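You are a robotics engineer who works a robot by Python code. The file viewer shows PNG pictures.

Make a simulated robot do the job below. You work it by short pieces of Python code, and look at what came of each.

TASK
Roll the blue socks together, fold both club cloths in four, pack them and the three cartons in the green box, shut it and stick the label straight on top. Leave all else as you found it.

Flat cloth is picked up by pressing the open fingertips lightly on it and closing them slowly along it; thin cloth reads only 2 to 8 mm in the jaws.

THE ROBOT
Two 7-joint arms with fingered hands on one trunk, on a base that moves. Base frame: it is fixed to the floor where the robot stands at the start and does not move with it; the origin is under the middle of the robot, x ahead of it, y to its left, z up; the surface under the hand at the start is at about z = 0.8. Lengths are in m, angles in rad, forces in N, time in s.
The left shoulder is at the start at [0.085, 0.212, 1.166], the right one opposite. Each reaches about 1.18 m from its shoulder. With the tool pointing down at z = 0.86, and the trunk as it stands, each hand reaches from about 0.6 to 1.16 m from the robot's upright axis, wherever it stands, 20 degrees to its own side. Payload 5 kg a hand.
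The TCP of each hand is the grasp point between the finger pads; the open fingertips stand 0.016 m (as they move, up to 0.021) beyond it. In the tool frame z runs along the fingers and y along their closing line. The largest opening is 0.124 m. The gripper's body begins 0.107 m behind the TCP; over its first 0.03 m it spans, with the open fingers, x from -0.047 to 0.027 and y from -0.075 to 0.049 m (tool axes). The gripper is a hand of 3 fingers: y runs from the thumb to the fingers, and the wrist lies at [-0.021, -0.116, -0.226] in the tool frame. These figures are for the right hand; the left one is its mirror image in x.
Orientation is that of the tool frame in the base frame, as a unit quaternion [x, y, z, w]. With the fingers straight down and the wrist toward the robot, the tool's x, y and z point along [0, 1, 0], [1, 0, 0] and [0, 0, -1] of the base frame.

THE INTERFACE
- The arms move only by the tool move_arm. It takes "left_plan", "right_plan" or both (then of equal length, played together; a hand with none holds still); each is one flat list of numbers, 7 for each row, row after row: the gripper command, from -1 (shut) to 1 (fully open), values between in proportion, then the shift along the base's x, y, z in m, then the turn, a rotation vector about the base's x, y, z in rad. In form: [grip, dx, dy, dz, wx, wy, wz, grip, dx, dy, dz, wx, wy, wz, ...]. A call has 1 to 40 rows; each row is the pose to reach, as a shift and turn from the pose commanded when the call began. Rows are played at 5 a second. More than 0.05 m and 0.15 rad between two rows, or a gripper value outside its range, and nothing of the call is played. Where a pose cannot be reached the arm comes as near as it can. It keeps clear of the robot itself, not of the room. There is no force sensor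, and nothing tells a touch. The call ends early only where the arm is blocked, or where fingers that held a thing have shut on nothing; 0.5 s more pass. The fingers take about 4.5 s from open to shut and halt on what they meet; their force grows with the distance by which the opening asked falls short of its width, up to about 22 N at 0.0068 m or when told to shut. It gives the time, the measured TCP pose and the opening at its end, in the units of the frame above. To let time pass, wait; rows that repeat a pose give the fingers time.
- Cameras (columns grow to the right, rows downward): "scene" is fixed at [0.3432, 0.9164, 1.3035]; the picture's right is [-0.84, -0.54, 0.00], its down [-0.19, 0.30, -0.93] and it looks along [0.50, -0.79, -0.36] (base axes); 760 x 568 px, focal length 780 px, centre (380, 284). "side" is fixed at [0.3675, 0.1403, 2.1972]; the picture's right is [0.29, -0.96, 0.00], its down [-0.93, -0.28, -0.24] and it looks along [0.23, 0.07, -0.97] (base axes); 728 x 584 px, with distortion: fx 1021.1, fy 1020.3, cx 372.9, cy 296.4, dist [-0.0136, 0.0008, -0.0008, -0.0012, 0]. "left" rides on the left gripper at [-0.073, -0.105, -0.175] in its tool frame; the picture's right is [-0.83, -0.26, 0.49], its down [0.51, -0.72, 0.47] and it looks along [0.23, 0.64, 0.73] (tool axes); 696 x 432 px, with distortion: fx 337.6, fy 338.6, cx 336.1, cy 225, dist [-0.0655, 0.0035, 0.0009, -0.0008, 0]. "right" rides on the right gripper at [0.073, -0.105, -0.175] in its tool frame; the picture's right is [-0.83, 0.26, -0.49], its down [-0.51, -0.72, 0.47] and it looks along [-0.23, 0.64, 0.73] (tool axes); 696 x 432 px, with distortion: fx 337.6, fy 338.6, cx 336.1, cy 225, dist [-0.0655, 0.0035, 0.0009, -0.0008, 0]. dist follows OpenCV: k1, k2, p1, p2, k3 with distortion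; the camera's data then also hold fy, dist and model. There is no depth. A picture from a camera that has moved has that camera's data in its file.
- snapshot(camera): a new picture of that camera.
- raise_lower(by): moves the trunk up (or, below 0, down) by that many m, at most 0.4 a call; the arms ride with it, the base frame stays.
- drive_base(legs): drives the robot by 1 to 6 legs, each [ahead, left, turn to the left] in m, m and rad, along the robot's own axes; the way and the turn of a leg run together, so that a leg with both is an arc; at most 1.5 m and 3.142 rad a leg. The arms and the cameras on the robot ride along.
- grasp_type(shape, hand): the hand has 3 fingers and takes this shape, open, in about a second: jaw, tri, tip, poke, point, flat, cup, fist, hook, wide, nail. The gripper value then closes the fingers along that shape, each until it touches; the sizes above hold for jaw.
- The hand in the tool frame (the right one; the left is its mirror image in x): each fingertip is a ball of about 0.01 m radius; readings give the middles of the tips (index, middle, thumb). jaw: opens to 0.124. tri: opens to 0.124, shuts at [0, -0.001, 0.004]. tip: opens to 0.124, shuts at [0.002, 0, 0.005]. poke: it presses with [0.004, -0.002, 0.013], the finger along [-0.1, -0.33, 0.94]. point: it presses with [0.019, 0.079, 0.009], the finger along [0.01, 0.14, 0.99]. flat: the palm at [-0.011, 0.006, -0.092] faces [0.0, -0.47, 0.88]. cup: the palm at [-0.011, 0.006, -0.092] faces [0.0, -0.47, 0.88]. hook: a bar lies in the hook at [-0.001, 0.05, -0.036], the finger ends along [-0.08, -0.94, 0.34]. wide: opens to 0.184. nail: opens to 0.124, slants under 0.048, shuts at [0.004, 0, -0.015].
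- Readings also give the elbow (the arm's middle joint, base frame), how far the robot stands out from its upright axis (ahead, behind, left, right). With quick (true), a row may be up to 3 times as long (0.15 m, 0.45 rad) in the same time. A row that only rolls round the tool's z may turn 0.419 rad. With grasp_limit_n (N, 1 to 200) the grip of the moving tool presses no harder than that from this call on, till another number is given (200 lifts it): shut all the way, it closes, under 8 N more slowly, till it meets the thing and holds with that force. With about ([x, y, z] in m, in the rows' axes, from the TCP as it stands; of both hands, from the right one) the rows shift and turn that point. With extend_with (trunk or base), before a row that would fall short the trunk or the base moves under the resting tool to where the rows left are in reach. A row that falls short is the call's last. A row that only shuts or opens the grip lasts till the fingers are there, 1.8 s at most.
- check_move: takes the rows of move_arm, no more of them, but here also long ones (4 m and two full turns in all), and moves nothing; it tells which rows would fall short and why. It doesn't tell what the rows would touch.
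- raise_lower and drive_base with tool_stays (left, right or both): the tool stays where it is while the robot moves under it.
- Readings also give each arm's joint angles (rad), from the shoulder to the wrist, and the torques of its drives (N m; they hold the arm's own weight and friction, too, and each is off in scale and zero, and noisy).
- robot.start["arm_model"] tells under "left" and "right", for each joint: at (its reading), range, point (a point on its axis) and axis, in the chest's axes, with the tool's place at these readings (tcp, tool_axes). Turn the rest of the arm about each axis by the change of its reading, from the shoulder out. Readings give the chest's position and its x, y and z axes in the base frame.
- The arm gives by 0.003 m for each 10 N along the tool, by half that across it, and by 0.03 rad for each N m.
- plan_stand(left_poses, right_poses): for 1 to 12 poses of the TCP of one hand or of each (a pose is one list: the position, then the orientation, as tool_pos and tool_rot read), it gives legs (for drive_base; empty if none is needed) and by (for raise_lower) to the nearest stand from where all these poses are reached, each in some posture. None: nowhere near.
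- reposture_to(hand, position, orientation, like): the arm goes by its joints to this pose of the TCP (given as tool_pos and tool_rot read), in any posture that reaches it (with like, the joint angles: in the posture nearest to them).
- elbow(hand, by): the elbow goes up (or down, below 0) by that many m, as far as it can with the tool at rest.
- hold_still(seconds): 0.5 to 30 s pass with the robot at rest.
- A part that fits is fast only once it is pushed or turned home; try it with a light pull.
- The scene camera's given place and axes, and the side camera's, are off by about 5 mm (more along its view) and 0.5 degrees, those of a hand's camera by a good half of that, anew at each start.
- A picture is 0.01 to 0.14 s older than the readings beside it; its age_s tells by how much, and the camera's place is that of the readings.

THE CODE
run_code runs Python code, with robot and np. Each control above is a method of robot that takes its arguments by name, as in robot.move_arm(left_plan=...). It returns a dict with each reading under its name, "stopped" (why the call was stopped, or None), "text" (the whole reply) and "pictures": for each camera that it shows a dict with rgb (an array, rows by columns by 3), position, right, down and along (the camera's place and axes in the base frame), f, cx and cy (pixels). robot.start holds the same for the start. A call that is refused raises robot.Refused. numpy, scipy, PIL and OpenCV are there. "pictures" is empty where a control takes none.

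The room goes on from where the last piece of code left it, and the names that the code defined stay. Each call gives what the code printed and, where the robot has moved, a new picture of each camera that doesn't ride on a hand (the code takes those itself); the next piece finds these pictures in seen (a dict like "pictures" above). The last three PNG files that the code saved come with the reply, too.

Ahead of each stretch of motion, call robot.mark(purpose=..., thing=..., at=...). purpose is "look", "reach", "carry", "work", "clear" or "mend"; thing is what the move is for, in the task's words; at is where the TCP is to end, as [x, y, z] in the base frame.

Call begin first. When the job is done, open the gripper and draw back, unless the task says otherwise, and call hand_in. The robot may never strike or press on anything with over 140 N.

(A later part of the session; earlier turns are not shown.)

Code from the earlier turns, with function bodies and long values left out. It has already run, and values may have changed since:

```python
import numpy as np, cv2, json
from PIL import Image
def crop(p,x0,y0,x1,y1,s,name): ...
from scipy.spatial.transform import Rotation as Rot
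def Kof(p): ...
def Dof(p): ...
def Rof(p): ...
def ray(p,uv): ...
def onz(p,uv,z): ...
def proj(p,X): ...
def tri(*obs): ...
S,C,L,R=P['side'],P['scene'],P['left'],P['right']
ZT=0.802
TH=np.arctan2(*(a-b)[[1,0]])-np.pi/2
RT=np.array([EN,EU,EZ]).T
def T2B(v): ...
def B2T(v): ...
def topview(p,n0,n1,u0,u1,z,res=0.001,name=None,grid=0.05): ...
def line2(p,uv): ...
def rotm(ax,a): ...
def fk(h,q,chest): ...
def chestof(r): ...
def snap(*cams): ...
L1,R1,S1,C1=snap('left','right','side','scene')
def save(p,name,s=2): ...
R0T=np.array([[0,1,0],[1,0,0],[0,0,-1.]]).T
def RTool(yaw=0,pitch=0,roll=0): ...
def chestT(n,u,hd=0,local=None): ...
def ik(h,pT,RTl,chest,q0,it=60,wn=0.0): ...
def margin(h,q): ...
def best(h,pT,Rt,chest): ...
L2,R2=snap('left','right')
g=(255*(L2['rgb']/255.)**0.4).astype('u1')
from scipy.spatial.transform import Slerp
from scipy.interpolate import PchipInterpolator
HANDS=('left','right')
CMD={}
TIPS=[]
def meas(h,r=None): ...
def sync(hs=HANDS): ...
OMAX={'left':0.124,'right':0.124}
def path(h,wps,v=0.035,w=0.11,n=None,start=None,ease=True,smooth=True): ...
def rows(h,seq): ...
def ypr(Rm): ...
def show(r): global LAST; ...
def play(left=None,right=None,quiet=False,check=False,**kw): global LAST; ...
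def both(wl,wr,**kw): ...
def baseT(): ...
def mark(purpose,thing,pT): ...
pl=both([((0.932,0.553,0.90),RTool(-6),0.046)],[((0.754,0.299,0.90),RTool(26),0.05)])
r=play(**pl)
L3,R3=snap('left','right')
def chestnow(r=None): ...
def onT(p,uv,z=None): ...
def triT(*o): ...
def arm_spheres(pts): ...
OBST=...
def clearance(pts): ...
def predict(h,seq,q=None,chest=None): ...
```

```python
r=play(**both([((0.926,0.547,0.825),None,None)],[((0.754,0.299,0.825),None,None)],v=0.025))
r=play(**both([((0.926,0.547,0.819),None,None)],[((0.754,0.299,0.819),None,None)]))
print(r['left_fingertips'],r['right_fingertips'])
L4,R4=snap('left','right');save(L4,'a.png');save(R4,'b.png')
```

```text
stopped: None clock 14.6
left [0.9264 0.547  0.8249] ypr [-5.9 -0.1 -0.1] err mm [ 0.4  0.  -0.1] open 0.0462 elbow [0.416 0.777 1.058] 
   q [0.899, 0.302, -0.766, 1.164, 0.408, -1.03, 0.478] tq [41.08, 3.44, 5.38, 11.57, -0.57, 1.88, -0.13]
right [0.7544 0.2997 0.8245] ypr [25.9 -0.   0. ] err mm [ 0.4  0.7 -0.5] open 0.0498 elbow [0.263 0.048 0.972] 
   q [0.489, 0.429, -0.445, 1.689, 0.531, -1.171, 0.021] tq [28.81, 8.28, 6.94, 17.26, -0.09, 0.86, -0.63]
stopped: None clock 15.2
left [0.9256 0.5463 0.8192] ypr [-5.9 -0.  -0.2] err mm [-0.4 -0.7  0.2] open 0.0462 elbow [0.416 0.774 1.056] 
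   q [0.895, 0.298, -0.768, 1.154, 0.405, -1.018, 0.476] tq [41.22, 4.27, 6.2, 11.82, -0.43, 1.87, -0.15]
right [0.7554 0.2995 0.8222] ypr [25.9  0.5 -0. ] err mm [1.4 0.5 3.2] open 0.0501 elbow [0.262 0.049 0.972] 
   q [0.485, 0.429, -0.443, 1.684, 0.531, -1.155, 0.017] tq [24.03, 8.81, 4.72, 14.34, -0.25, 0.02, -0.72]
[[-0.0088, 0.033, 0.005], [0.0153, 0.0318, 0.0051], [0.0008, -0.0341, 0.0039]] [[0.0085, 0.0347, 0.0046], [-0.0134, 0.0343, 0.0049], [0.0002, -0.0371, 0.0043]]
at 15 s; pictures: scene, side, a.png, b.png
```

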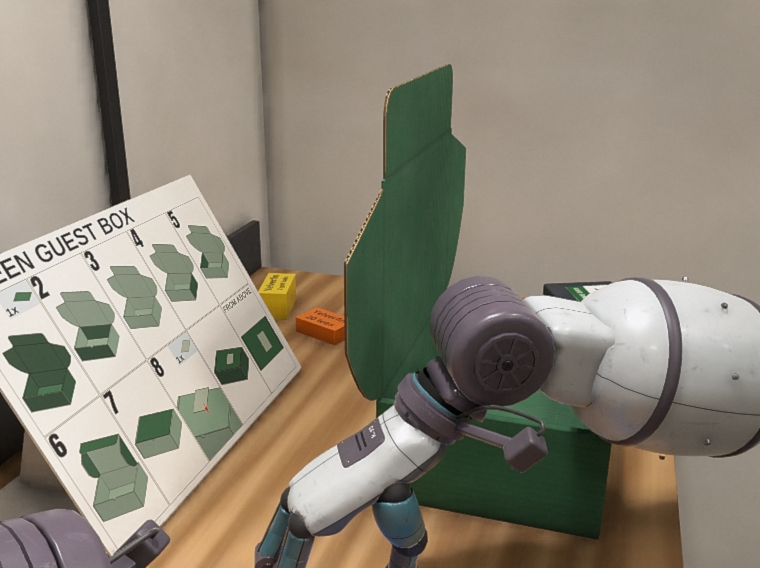

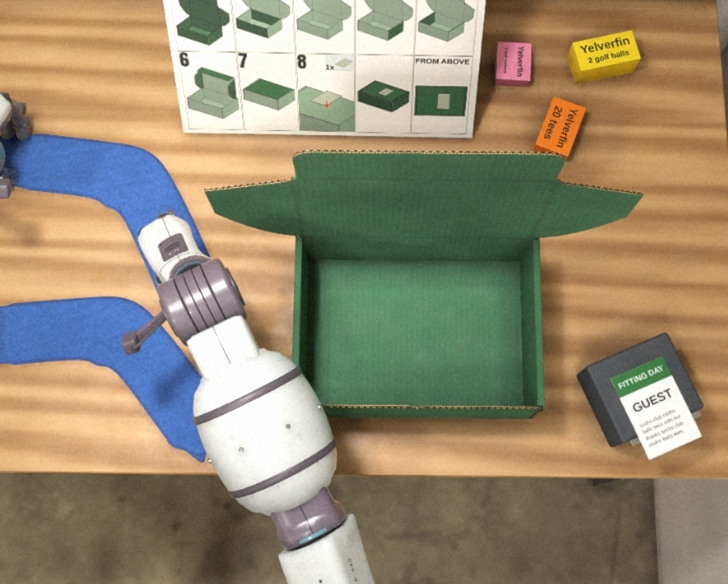

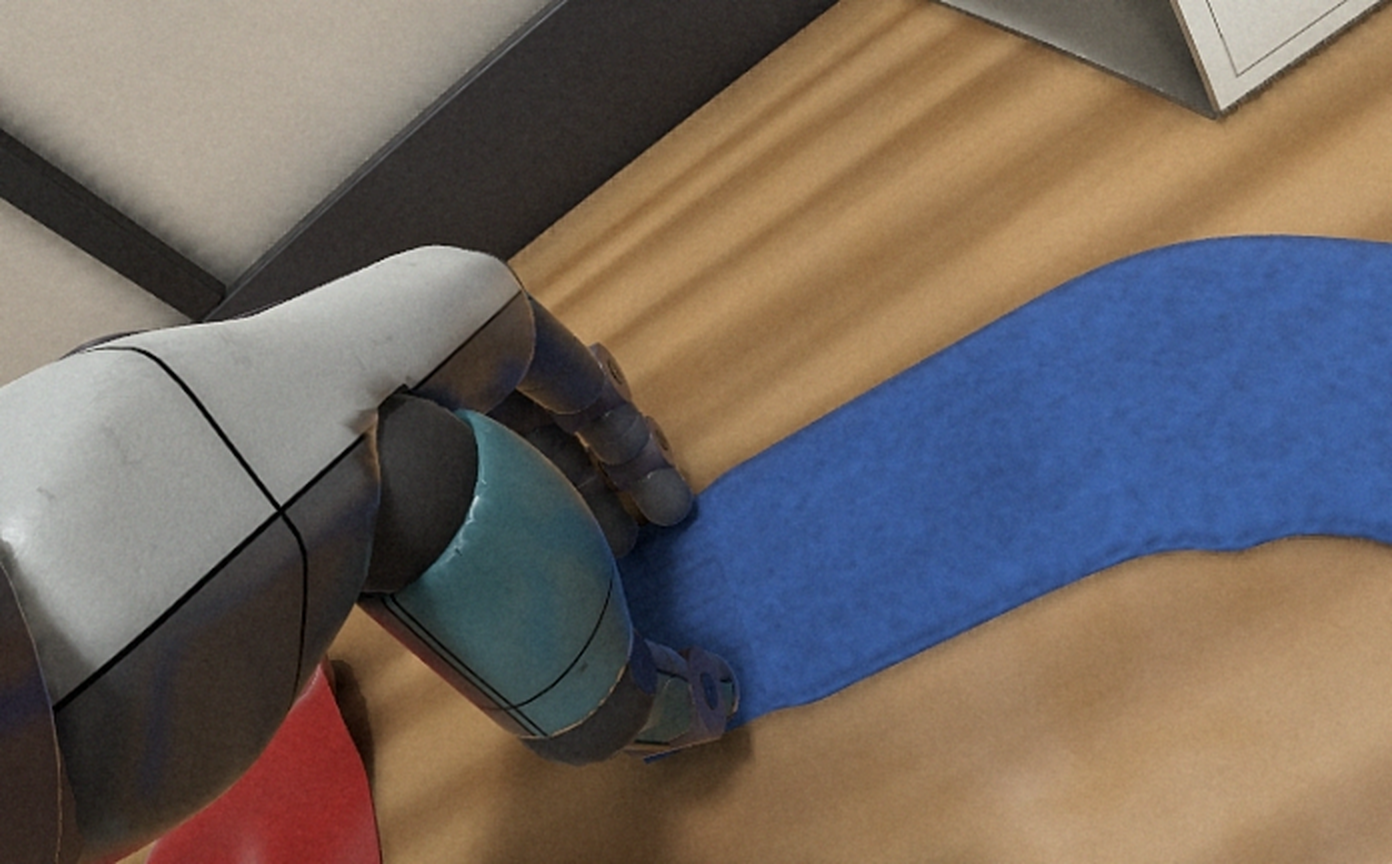

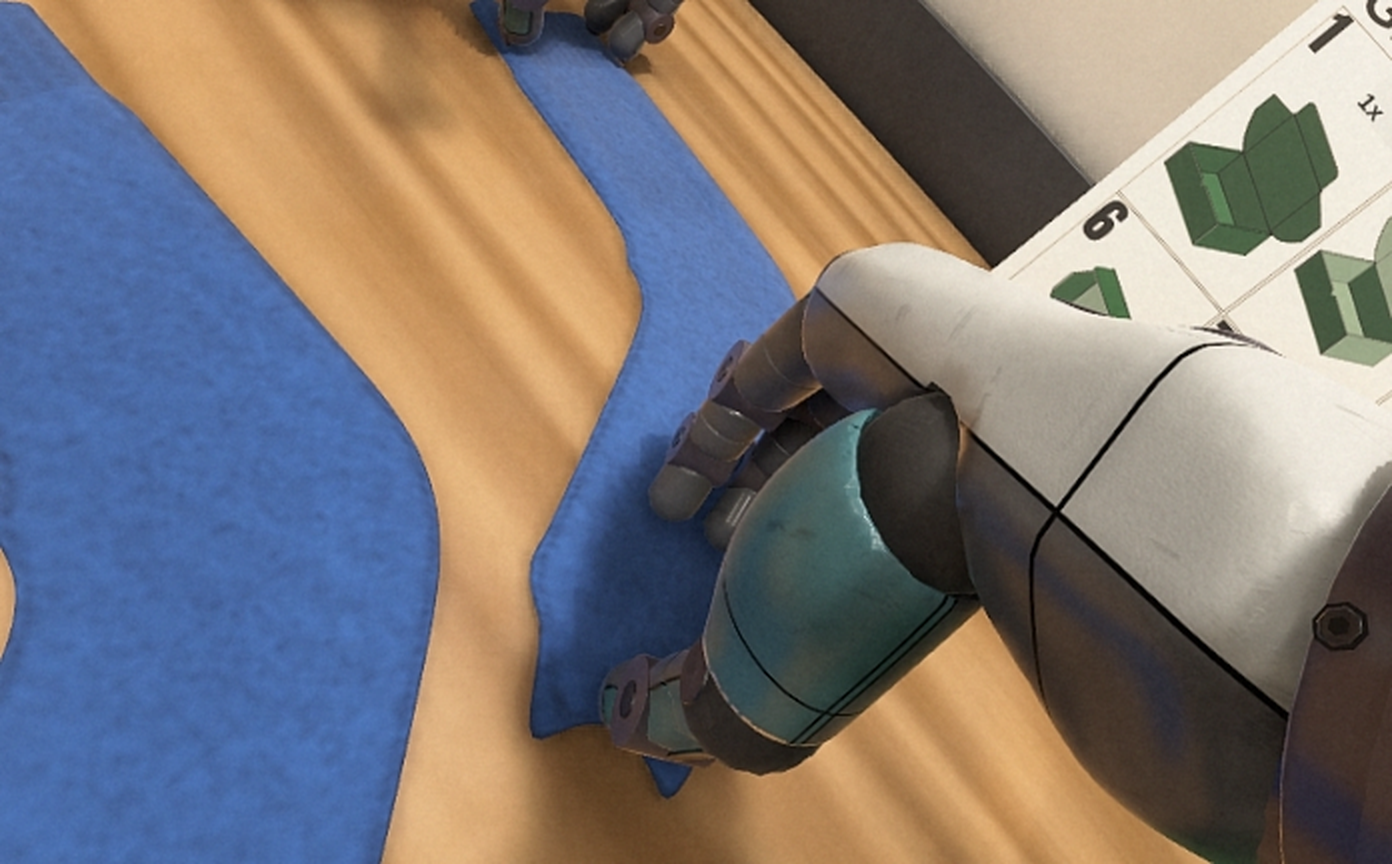

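```python
def press(h,want=0.0022,step=0.004,zmin=0.806):
    while True:
        e=meas(h)[0][2]-CMD[h][0][2]
        if e>=want*0.7 or CMD[h][0][2]<=zmin: break
        dz=step if e<0.0009 else max(0.0015,(want-e)*1.4)
        play(**{h:[(CMD[h][0]-[0,0,dz],CMD[h][1],CMD[h][2])]},quiet=True)
        print(h,'z cmd',round(CMD[h][0][2],4),'meas',round(meas(h)[0][2],4),'tq',LAST[h+'_joint torques'][0])
def closing(h,o_to=0.0,step=0.0045,shift=None,hold=2):
    p,Rm,o=CMD[h];o0=o;seq=[]
    while o-step>max(o_to,0.011):
        o-=step;f=(o0-o)/(o0-o_to)
        seq.append((p+(np.array(shift)*f if shift is not None else 0),Rm,o))
    pe=p+(np.array(shift) if shift is not None else 0)
    return seq+[(pe,Rm,o_to)]*hold
press('left')
if meas('left')[0][2]-CMD['left'][0][2]>0.0012:
    r=play(left=closing('left'),right=closing('right'))
    print(r['left_fingertips'],r['right_fingertips'])
L4,R4=snap('left','right');save(L4,'a.png');save(R4,'b.png')
```

```text
left z cmd 0.815 meas 0.8152 tq 41.32
left z cmd 0.811 meas 0.8146 tq 37.05
stopped: None clock 19.6
left [0.9264 0.5465 0.8137] ypr [-5.9  0.1 -0.2] err mm [ 0.4 -0.5  2.7] open 0.0084 elbow [0.416 0.773 1.055] 
   q [0.892, 0.293, -0.766, 1.141, 0.403, -1.005, 0.475] tq [37.14, 3.76, 5.01, 8.83, -0.31, 1.08, -0.22]
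right [0.7546 0.2998 0.8213] ypr [25.9  0.3 -0. ] err mm [0.6 0.8 2.3] open 0.009 elbow [0.262 0.048 0.972] 
   q [0.487, 0.429, -0.445, 1.682, 0.531, -1.161, 0.019] tq [24.88, 8.28, 5.46, 14.94, -0.13, 0.07, -0.77]
[[-0.008, 0.0116, 0.0047], [0.0153, 0.0099, 0.0028], [-0.001, -0.0069, 0.0015]] [[0.0082, 0.0119, 0.0044], [-0.0152, 0.009, 0.0018], [0.0007, -0.0062, 0.0002]]
at 20 s; pictures: scene, side, a.png, b.png
```

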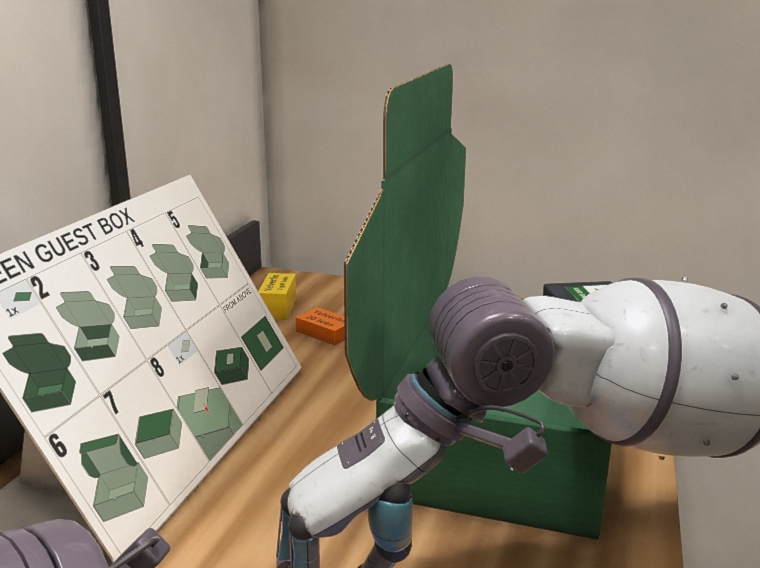

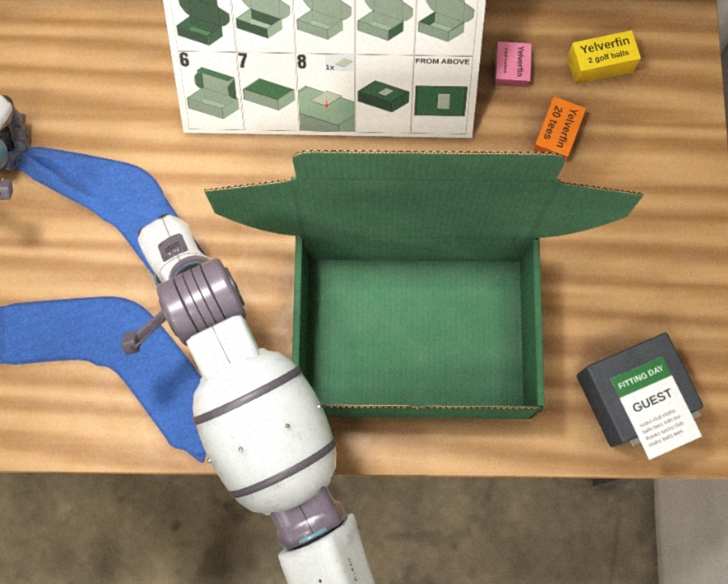

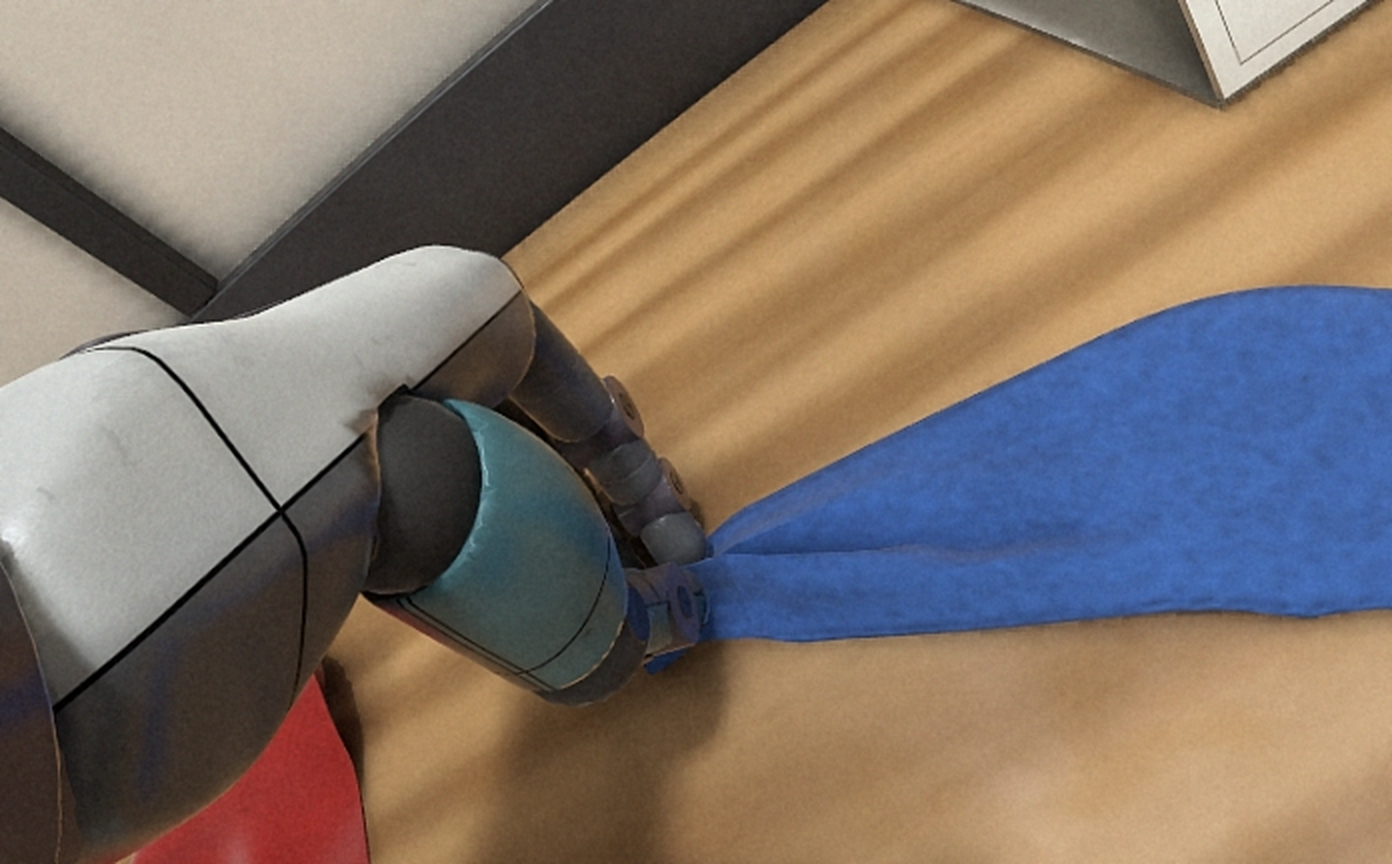

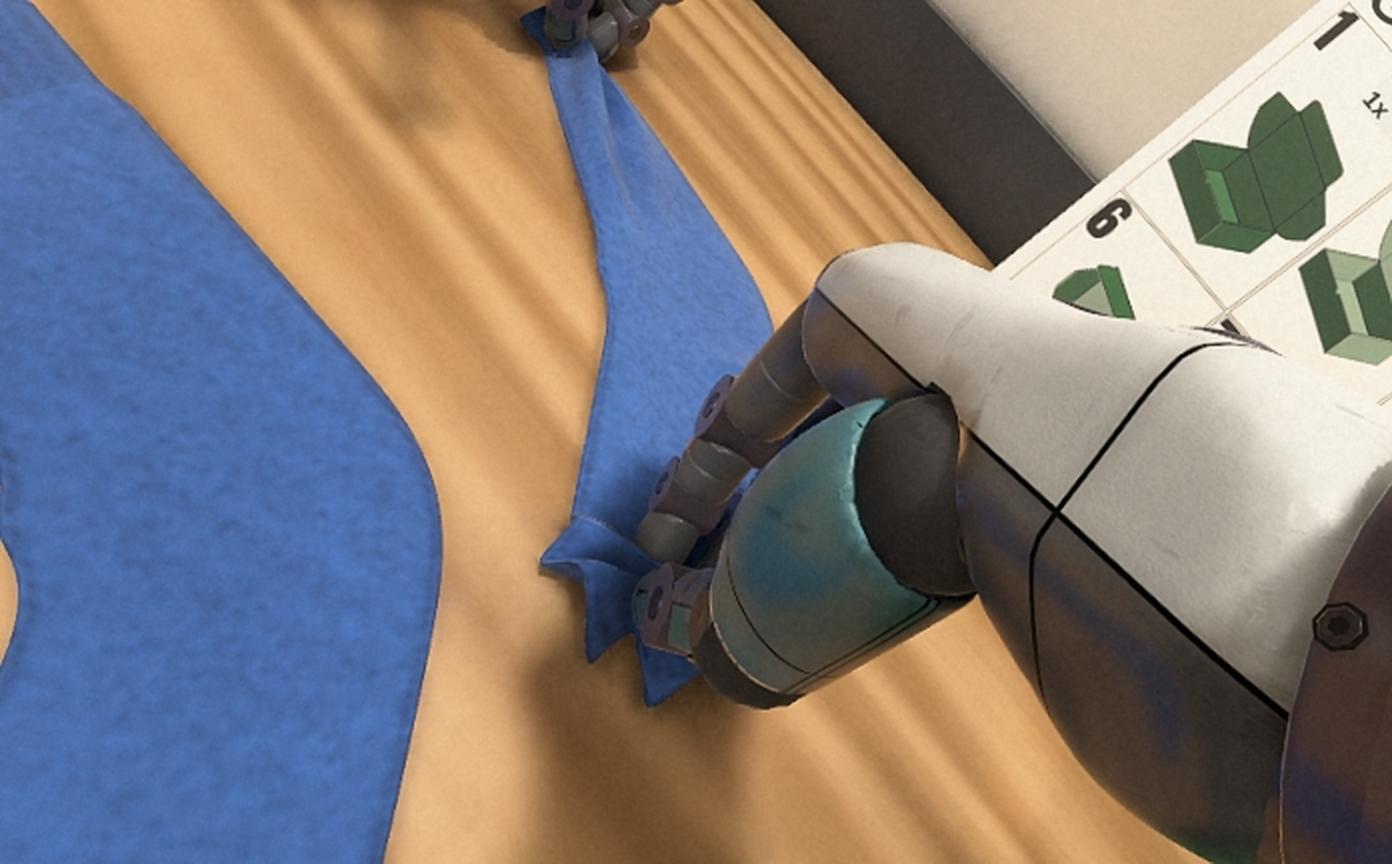

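```python
print('A toe side',onT(S1,(181,316)),onT(S1,(215,302)),'B toe side',onT(S,(203,463)),onT(S,(230,442)))
print('B cuff',onT(L2,(589,264)),onT(L2,(633,304.5)))
mark('carry','far blue sock',(0.66,0.557,0.82))
conv=np.array([0.914,-0.407,0]);chord=np.array([0.407,0.914,0])
fL=np.array([0.667,0.555,0]);fR=np.array([0.553,0.281,0])
print(np.linalg.norm(fL-fR),np.linalg.norm((CMD['left'][0]-CMD['right'][0])[:2]))
hL=fL+0.105*conv-0.008*chord+[0,0,0.945];hR=fR+0.105*conv+0.008*chord+[0,0,0.95]
pl=both([((0.922,0.541,0.87),None,None),((0.87,0.53,0.945),RTool(-2),None),(hL,RTool(6.3),None)],[((0.757,0.303,0.875),None,None),((0.725,0.287,0.95),RTool(30),None),(hR,RTool(38.3),None)],v=0.022)
predict('right',pl['right']);predict('left',pl['left'])
r=play(**pl)
L4,R4=snap('left','right');save(L4,'a.png');save(R4,'b.png')
```

```text
A toe side [0.6997 0.303  0.802 ] [0.7202 0.2563 0.802 ] B toe side [0.4961 0.2627 0.802 ] [0.5247 0.2273 0.802 ]
B cuff [0.7027 0.5933 0.802 ] [0.6243 0.5836 0.802 ]
0.2967692706464064 0.3018078859142021
right q [ 0.41  0.65 -0.31  2.05  0.83 -1.37 -0.08] elbow [ 0.217 -0.047  1.011] err 0.0003 margin 0.46 {'box': 0.037, 'lid': 0.045, 'flap': 0.096}
left q [ 0.75  0.4  -0.76  1.83  0.22 -1.58  0.88] elbow [0.357 0.819 1.022] err 0.0003 margin 0.43 {}
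stopped: None clock 23.8
left [0.7604 0.5055 0.9452] ypr [ 6.1 -0.1 -0.2] err mm [0.7 0.5 0.2] open 0.0054 elbow [0.358 0.82  1.022] 
   q [0.75, 0.398, -0.754, 1.833, 0.225, -1.576, 0.874] tq [33.23, 3.97, 6.34, 9.61, -1.01, 1.54, -0.13]
right [0.6521 0.2454 0.9494] ypr [38.1  0.   0.3] err mm [-0.1 -0.2 -0.6] open 0.0024 elbow [ 0.216 -0.047  1.01 ] 
   q [0.405, 0.646, -0.302, 2.051, 0.836, -1.368, -0.082] tq [23.73, 14.95, 9.05, 14.82, 0.12, 0.78, -0.78]
at 25 s; pictures: scene, side, a.png, b.png
```

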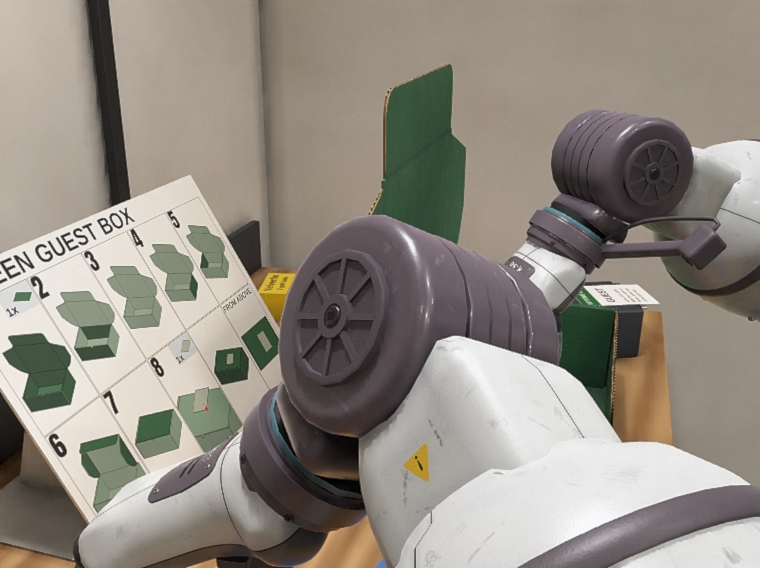

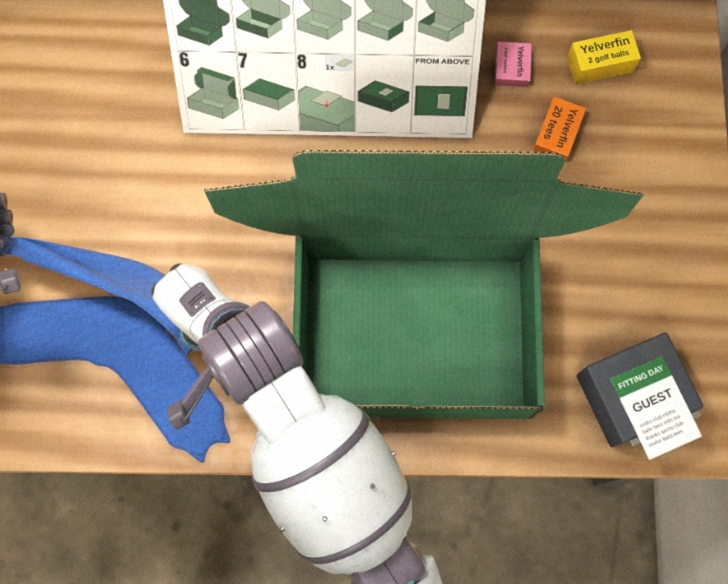

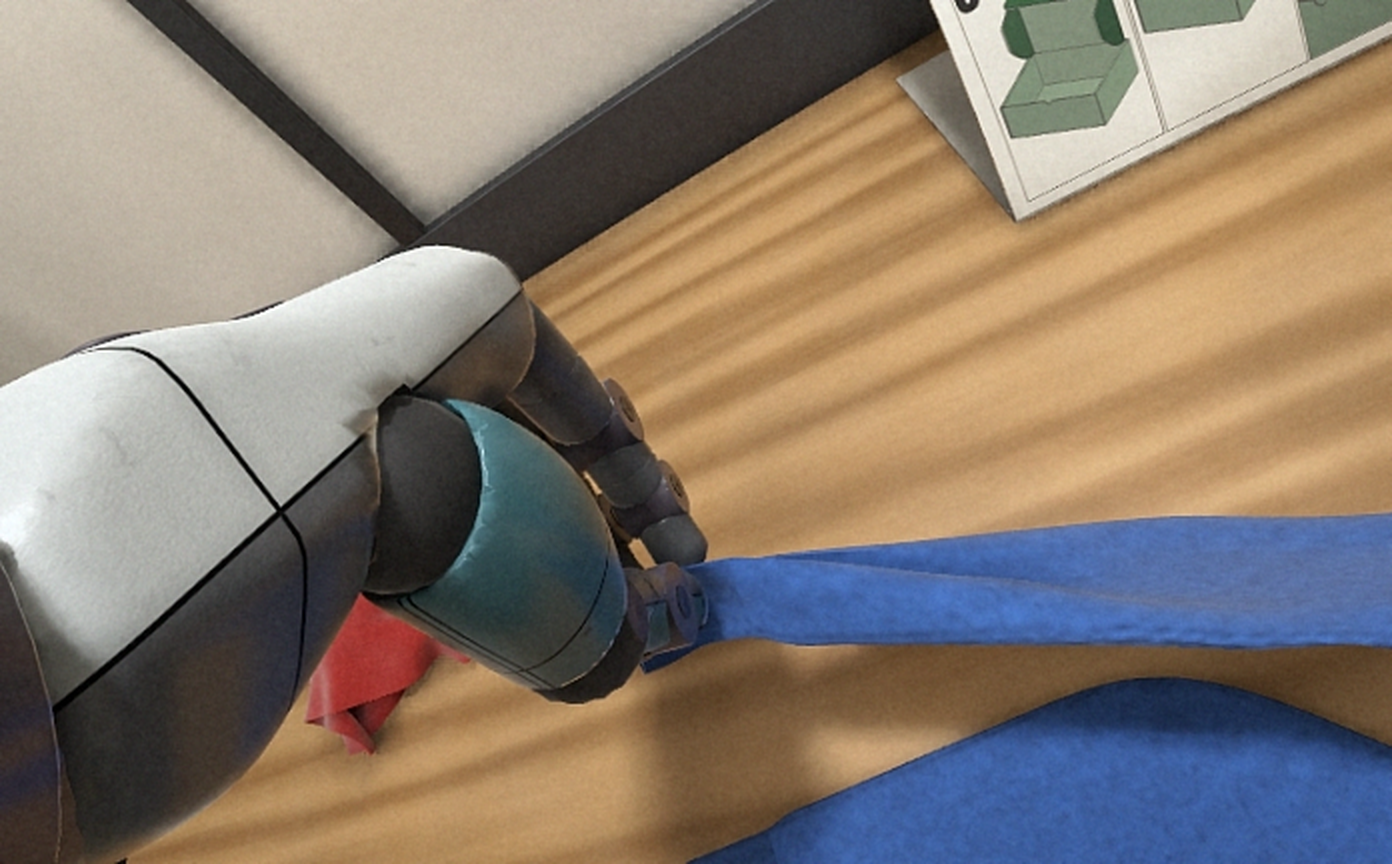

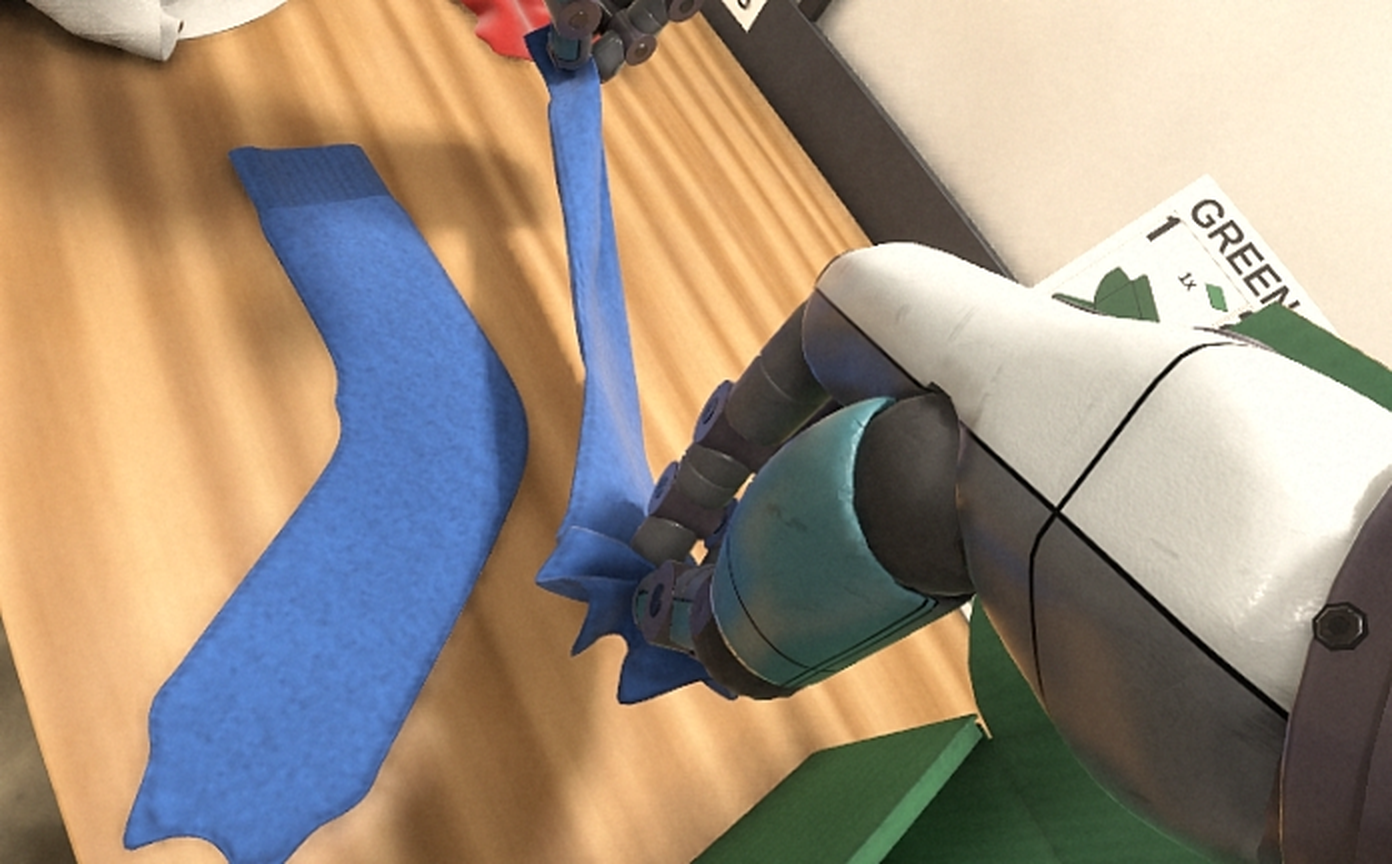

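```python
S4=seen['side']
crop(S4,0,200,300,480,4,'a.png')
for uv in [(590,258),(650,257)]:
    print([onT(L4,uv,z) for z in (0.84,0.87,0.90)])
for uv in [(150,266),(130,259)]:
    print([onT(S4,uv,z) for z in (0.84,0.87,0.90)])
print(onT(R4,(61.5,422)),onT(R4,(114,76.5)),onT(R4,(180,73)),onT(R4,(264,215)))
```

```text
[array([0.7603, 0.3432, 0.84  ]), array([0.75  , 0.3517, 0.87  ]), array([0.7398, 0.3602, 0.9   ])]
[array([0.7448, 0.3099, 0.84  ]), array([0.7362, 0.322 , 0.87  ]), array([0.7276, 0.334 , 0.9   ])]
[array([0.7615, 0.342 , 0.84  ]), array([0.7534, 0.3351, 0.87  ]), array([0.7452, 0.3283, 0.9   ])]
[array([0.7713, 0.3702, 0.84  ]), array([0.763 , 0.3627, 0.87  ]), array([0.7546, 0.3552, 0.9   ])]
[0.4921 0.2636 0.802 ] [0.6251 0.5956 0.802 ] [0.7059 0.6022 0.802 ] [0.7198 0.3737 0.802 ]
at 25 s; pictures: a.png
```

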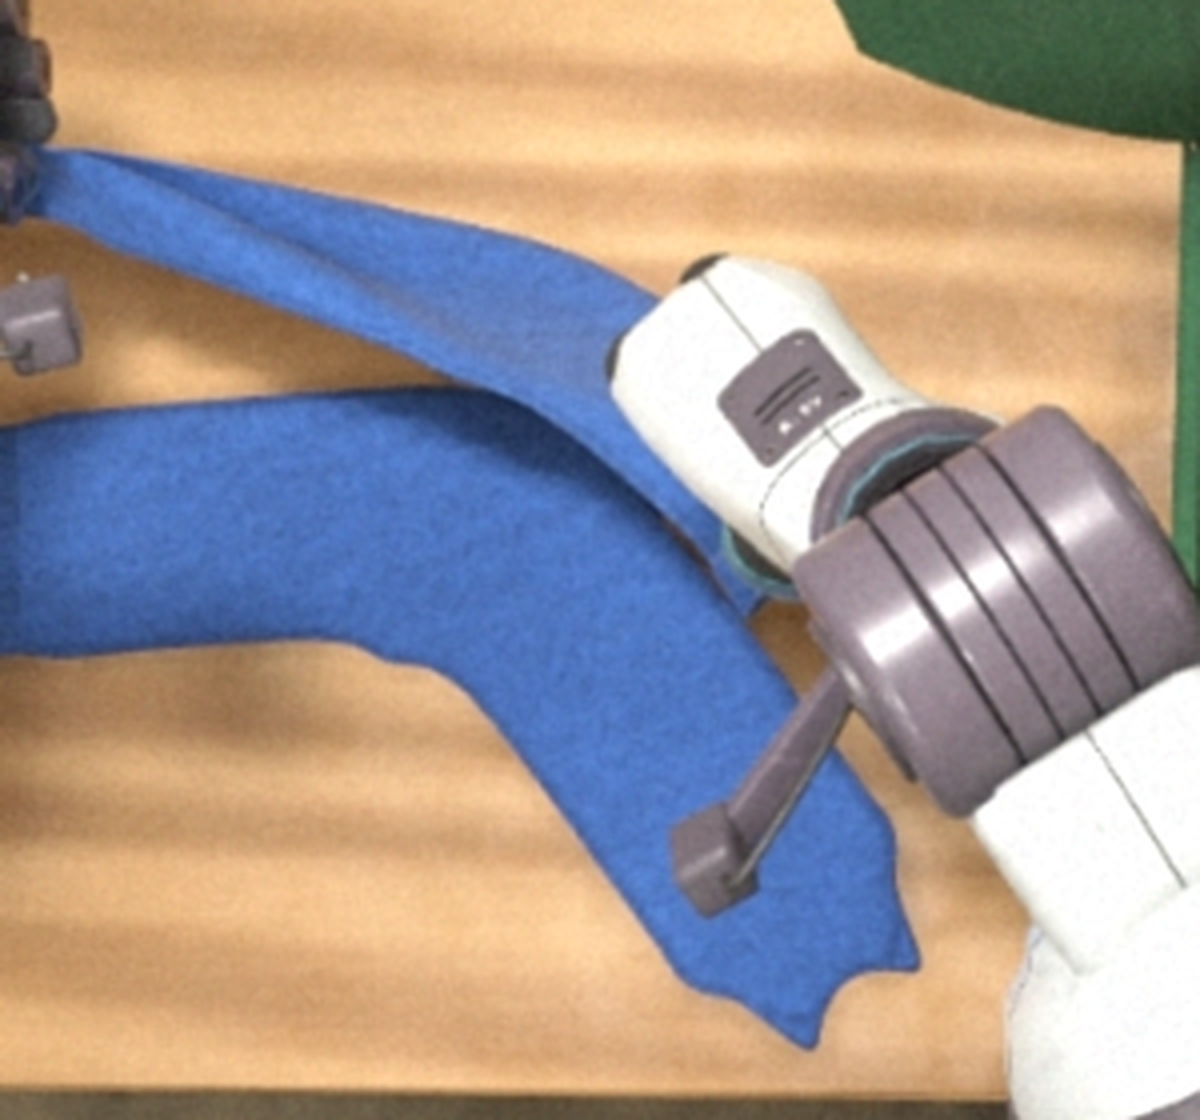

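```python
fR=np.array([0.551,0.281,0])
pl=both([(fL+0.055*conv-0.008*chord+[0,0,0.908],None,None),(fL+0.018*conv-0.006*chord+[0,0,0.86],None,None),(fL-0.002*chord+[0,0,0.820],None,None)],
        [(fR+0.055*conv+0.008*chord+[0,0,0.913],None,None),(fR+0.018*conv+0.006*chord+[0,0,0.865],None,None),(fR+0.002*chord+[0,0,0.8245],None,None)],v=0.016)
predict('right',pl['right'])
r=play(**pl)
L4,R4=snap('left','right');save(L4,'a.png');save(R4,'b.png')
```

```text
right q [ 0.11  0.62 -0.36  2.12  0.63 -1.16 -0.07] elbow [ 0.102 -0.036  0.979] err 0.0003 margin 0.36 {'box': 0.097}
stopped: None clock 32.1
left [0.6663 0.5535 0.8197] ypr [ 6.1 -0.2 -0.3] err mm [ 0.1  0.3 -0.3] open 0.0054 elbow [0.248 0.883 0.988] 
   q [0.494, 0.545, -0.784, 1.934, 0.12, -1.389, 0.967] tq [24.77, 7.14, 6.16, 11.07, -0.8, 1.12, -0.24]
right [0.5513 0.2827 0.8243] ypr [38.1 -0.2 -0.1] err mm [-0.5 -0.1 -0.2] open 0.0024 elbow [ 0.103 -0.036  0.978] 
   q [0.108, 0.623, -0.356, 2.124, 0.625, -1.161, -0.07] tq [13.79, 14.7, 5.83, 16.14, 0.04, 0.35, -0.68]
at 33 s; pictures: scene, side, a.png, b.png
```

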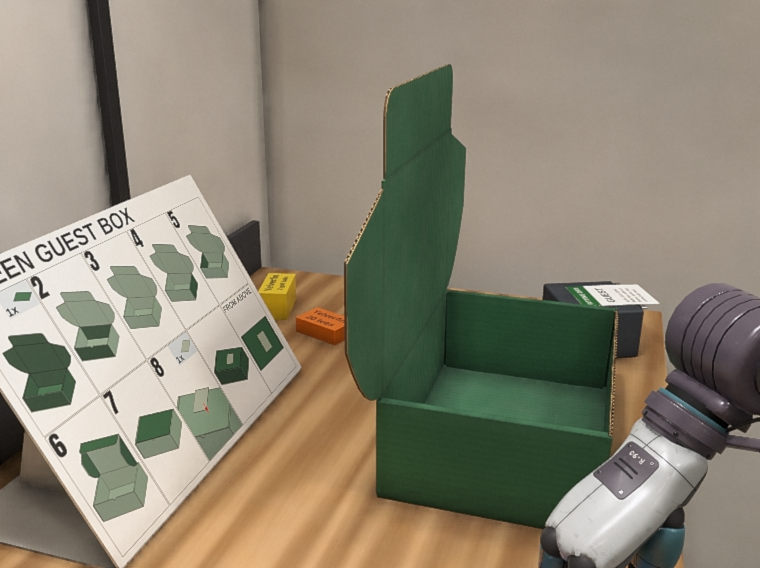

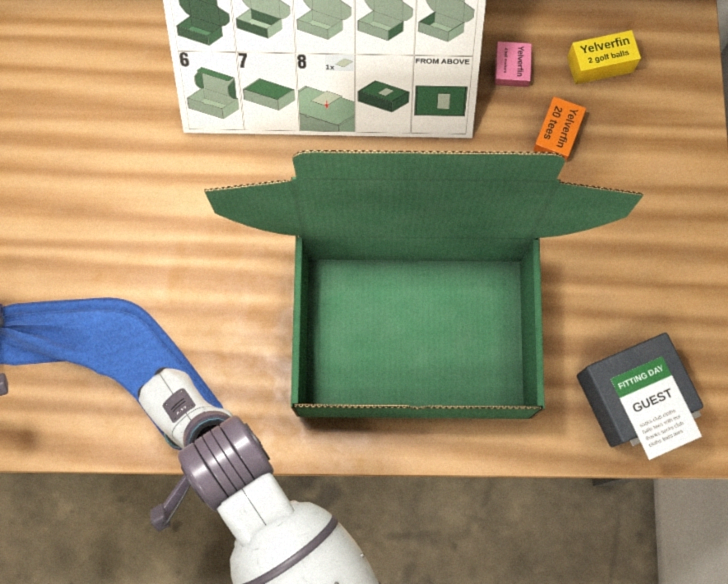

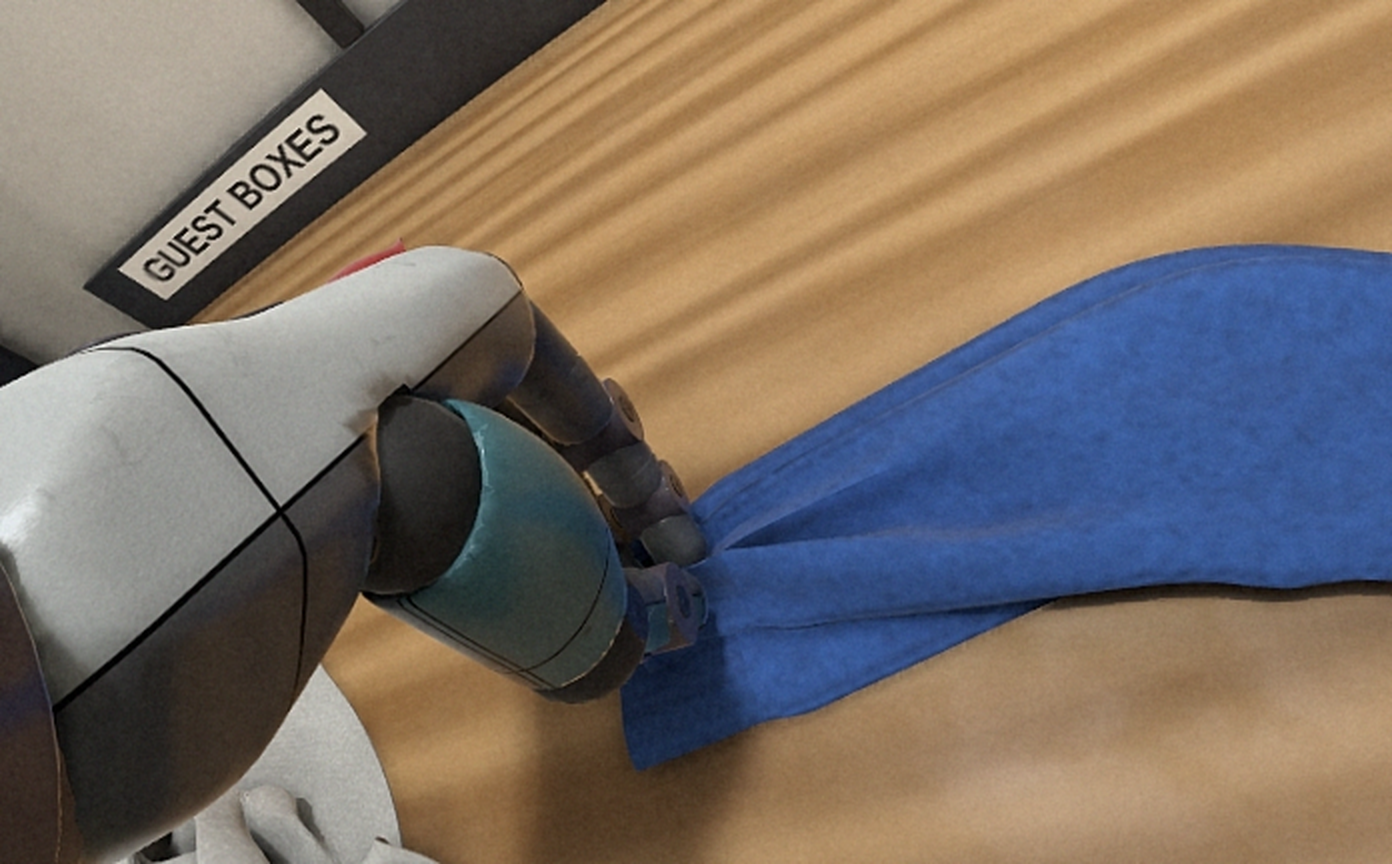

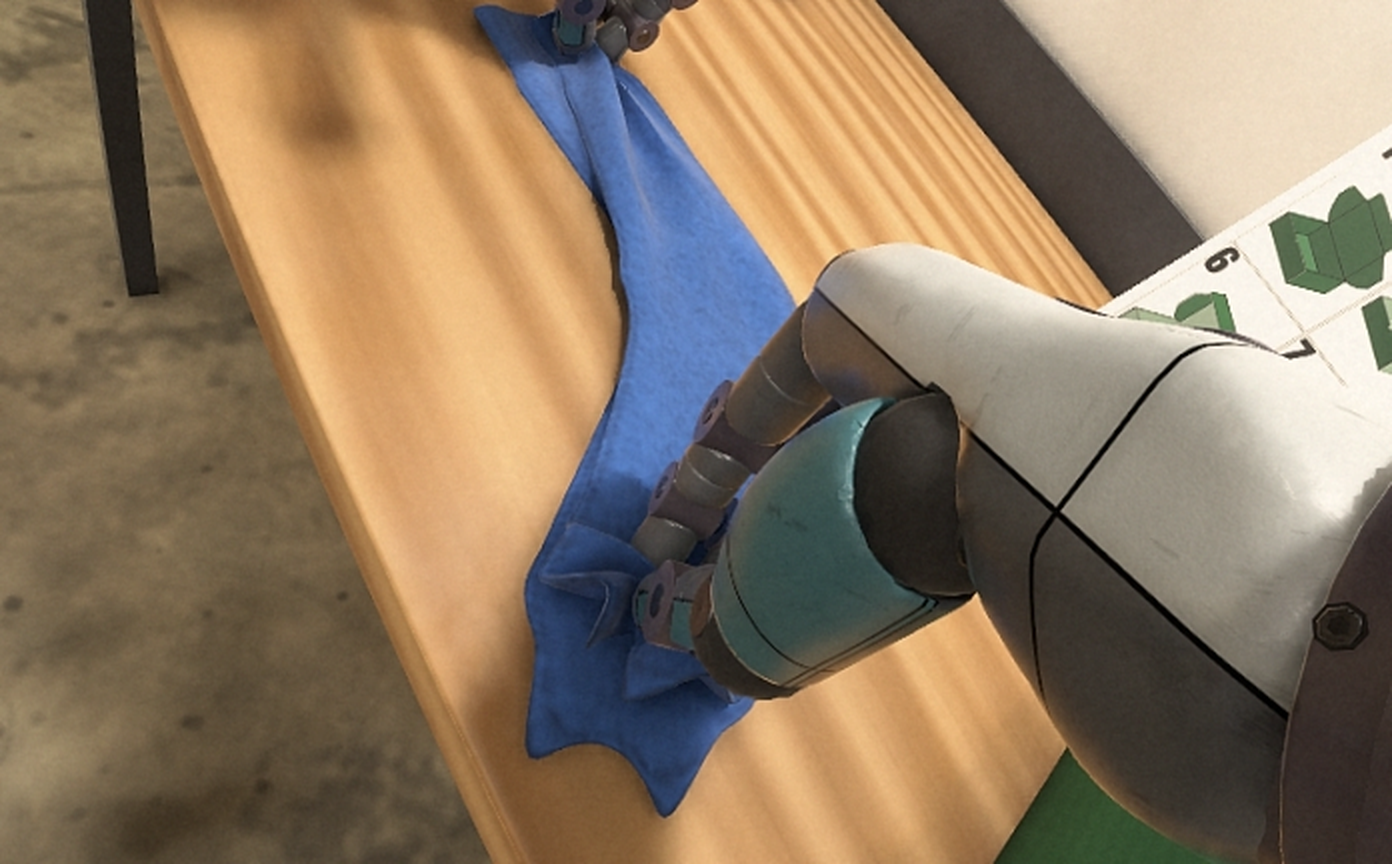

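```python
def pressboth(hs=HANDS,want=0.0018,step=0.003,zmin=0.806):
    for k in range(8):
        pl={}
        for h in hs:
            e=meas(h)[0][2]-CMD[h][0][2]
            if e>=want*0.65 or CMD[h][0][2]<=zmin: continue
            dz=step if e<0.0007 else max(0.0013,(want-e)*1.4)
            pl[h]=[(CMD[h][0]-[0,0,dz],CMD[h][1],CMD[h][2])]
        if not pl:break
        play(**pl,quiet=True)
        print([(h,round(CMD[h][0][2],4),round(meas(h)[0][2],4),LAST[h+'_joint torques'][0]) for h in pl])
def opening(h,o_to,step=0.005,shift=None):
    p,Rm,o=CMD[h];o0=o;seq=[];o=max(o,0.008)
    while o+step<o_to:
        o+=step;f=(o-o0)/(o_to-o0)
        seq.append((p+(np.array(shift)*f if shift is not None else 0),Rm,o))
    return seq+[(p+(np.array(shift) if shift is not None else 0),Rm,o_to)]
mark('clear','far blue sock',(0.66,0.555,0.82))
pressboth()
r=play(left=opening('left',0.046,shift=[-0.004,0,0]),right=opening('right',0.05))
L4,R4=snap('left','right');save(L4,'a.png');save(R4,'b.png')
```

```text
[('left', np.float64(0.817), np.float64(0.8175), 22.96), ('right', np.float64(0.8215), np.float64(0.8231), 12.58)]
[('left', np.float64(0.814), np.float64(0.8163), 20.17)]
stopped: None clock 38.2
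left [0.6627 0.5532 0.8171] ypr [6.  0.3 0.1] err mm [ 0.6 -0.   3.1] open 0.0474 elbow [0.244 0.883 0.986] 
   q [0.485, 0.545, -0.789, 1.937, 0.101, -1.386, 0.97] tq [21.75, 7.5, 5.15, 8.53, -0.56, 0.78, -0.2]
right [0.551  0.2825 0.823 ] ypr [38.1  0.1 -0.2] err mm [-0.8 -0.3  1.5] open 0.0531 elbow [ 0.101 -0.036  0.978] 
   q [0.105, 0.623, -0.356, 2.122, 0.623, -1.15, -0.072] tq [13.54, 13.41, 5.47, 14.53, -0.13, 0.45, -0.68]
at 38 s; pictures: scene, side, a.png, b.png
```

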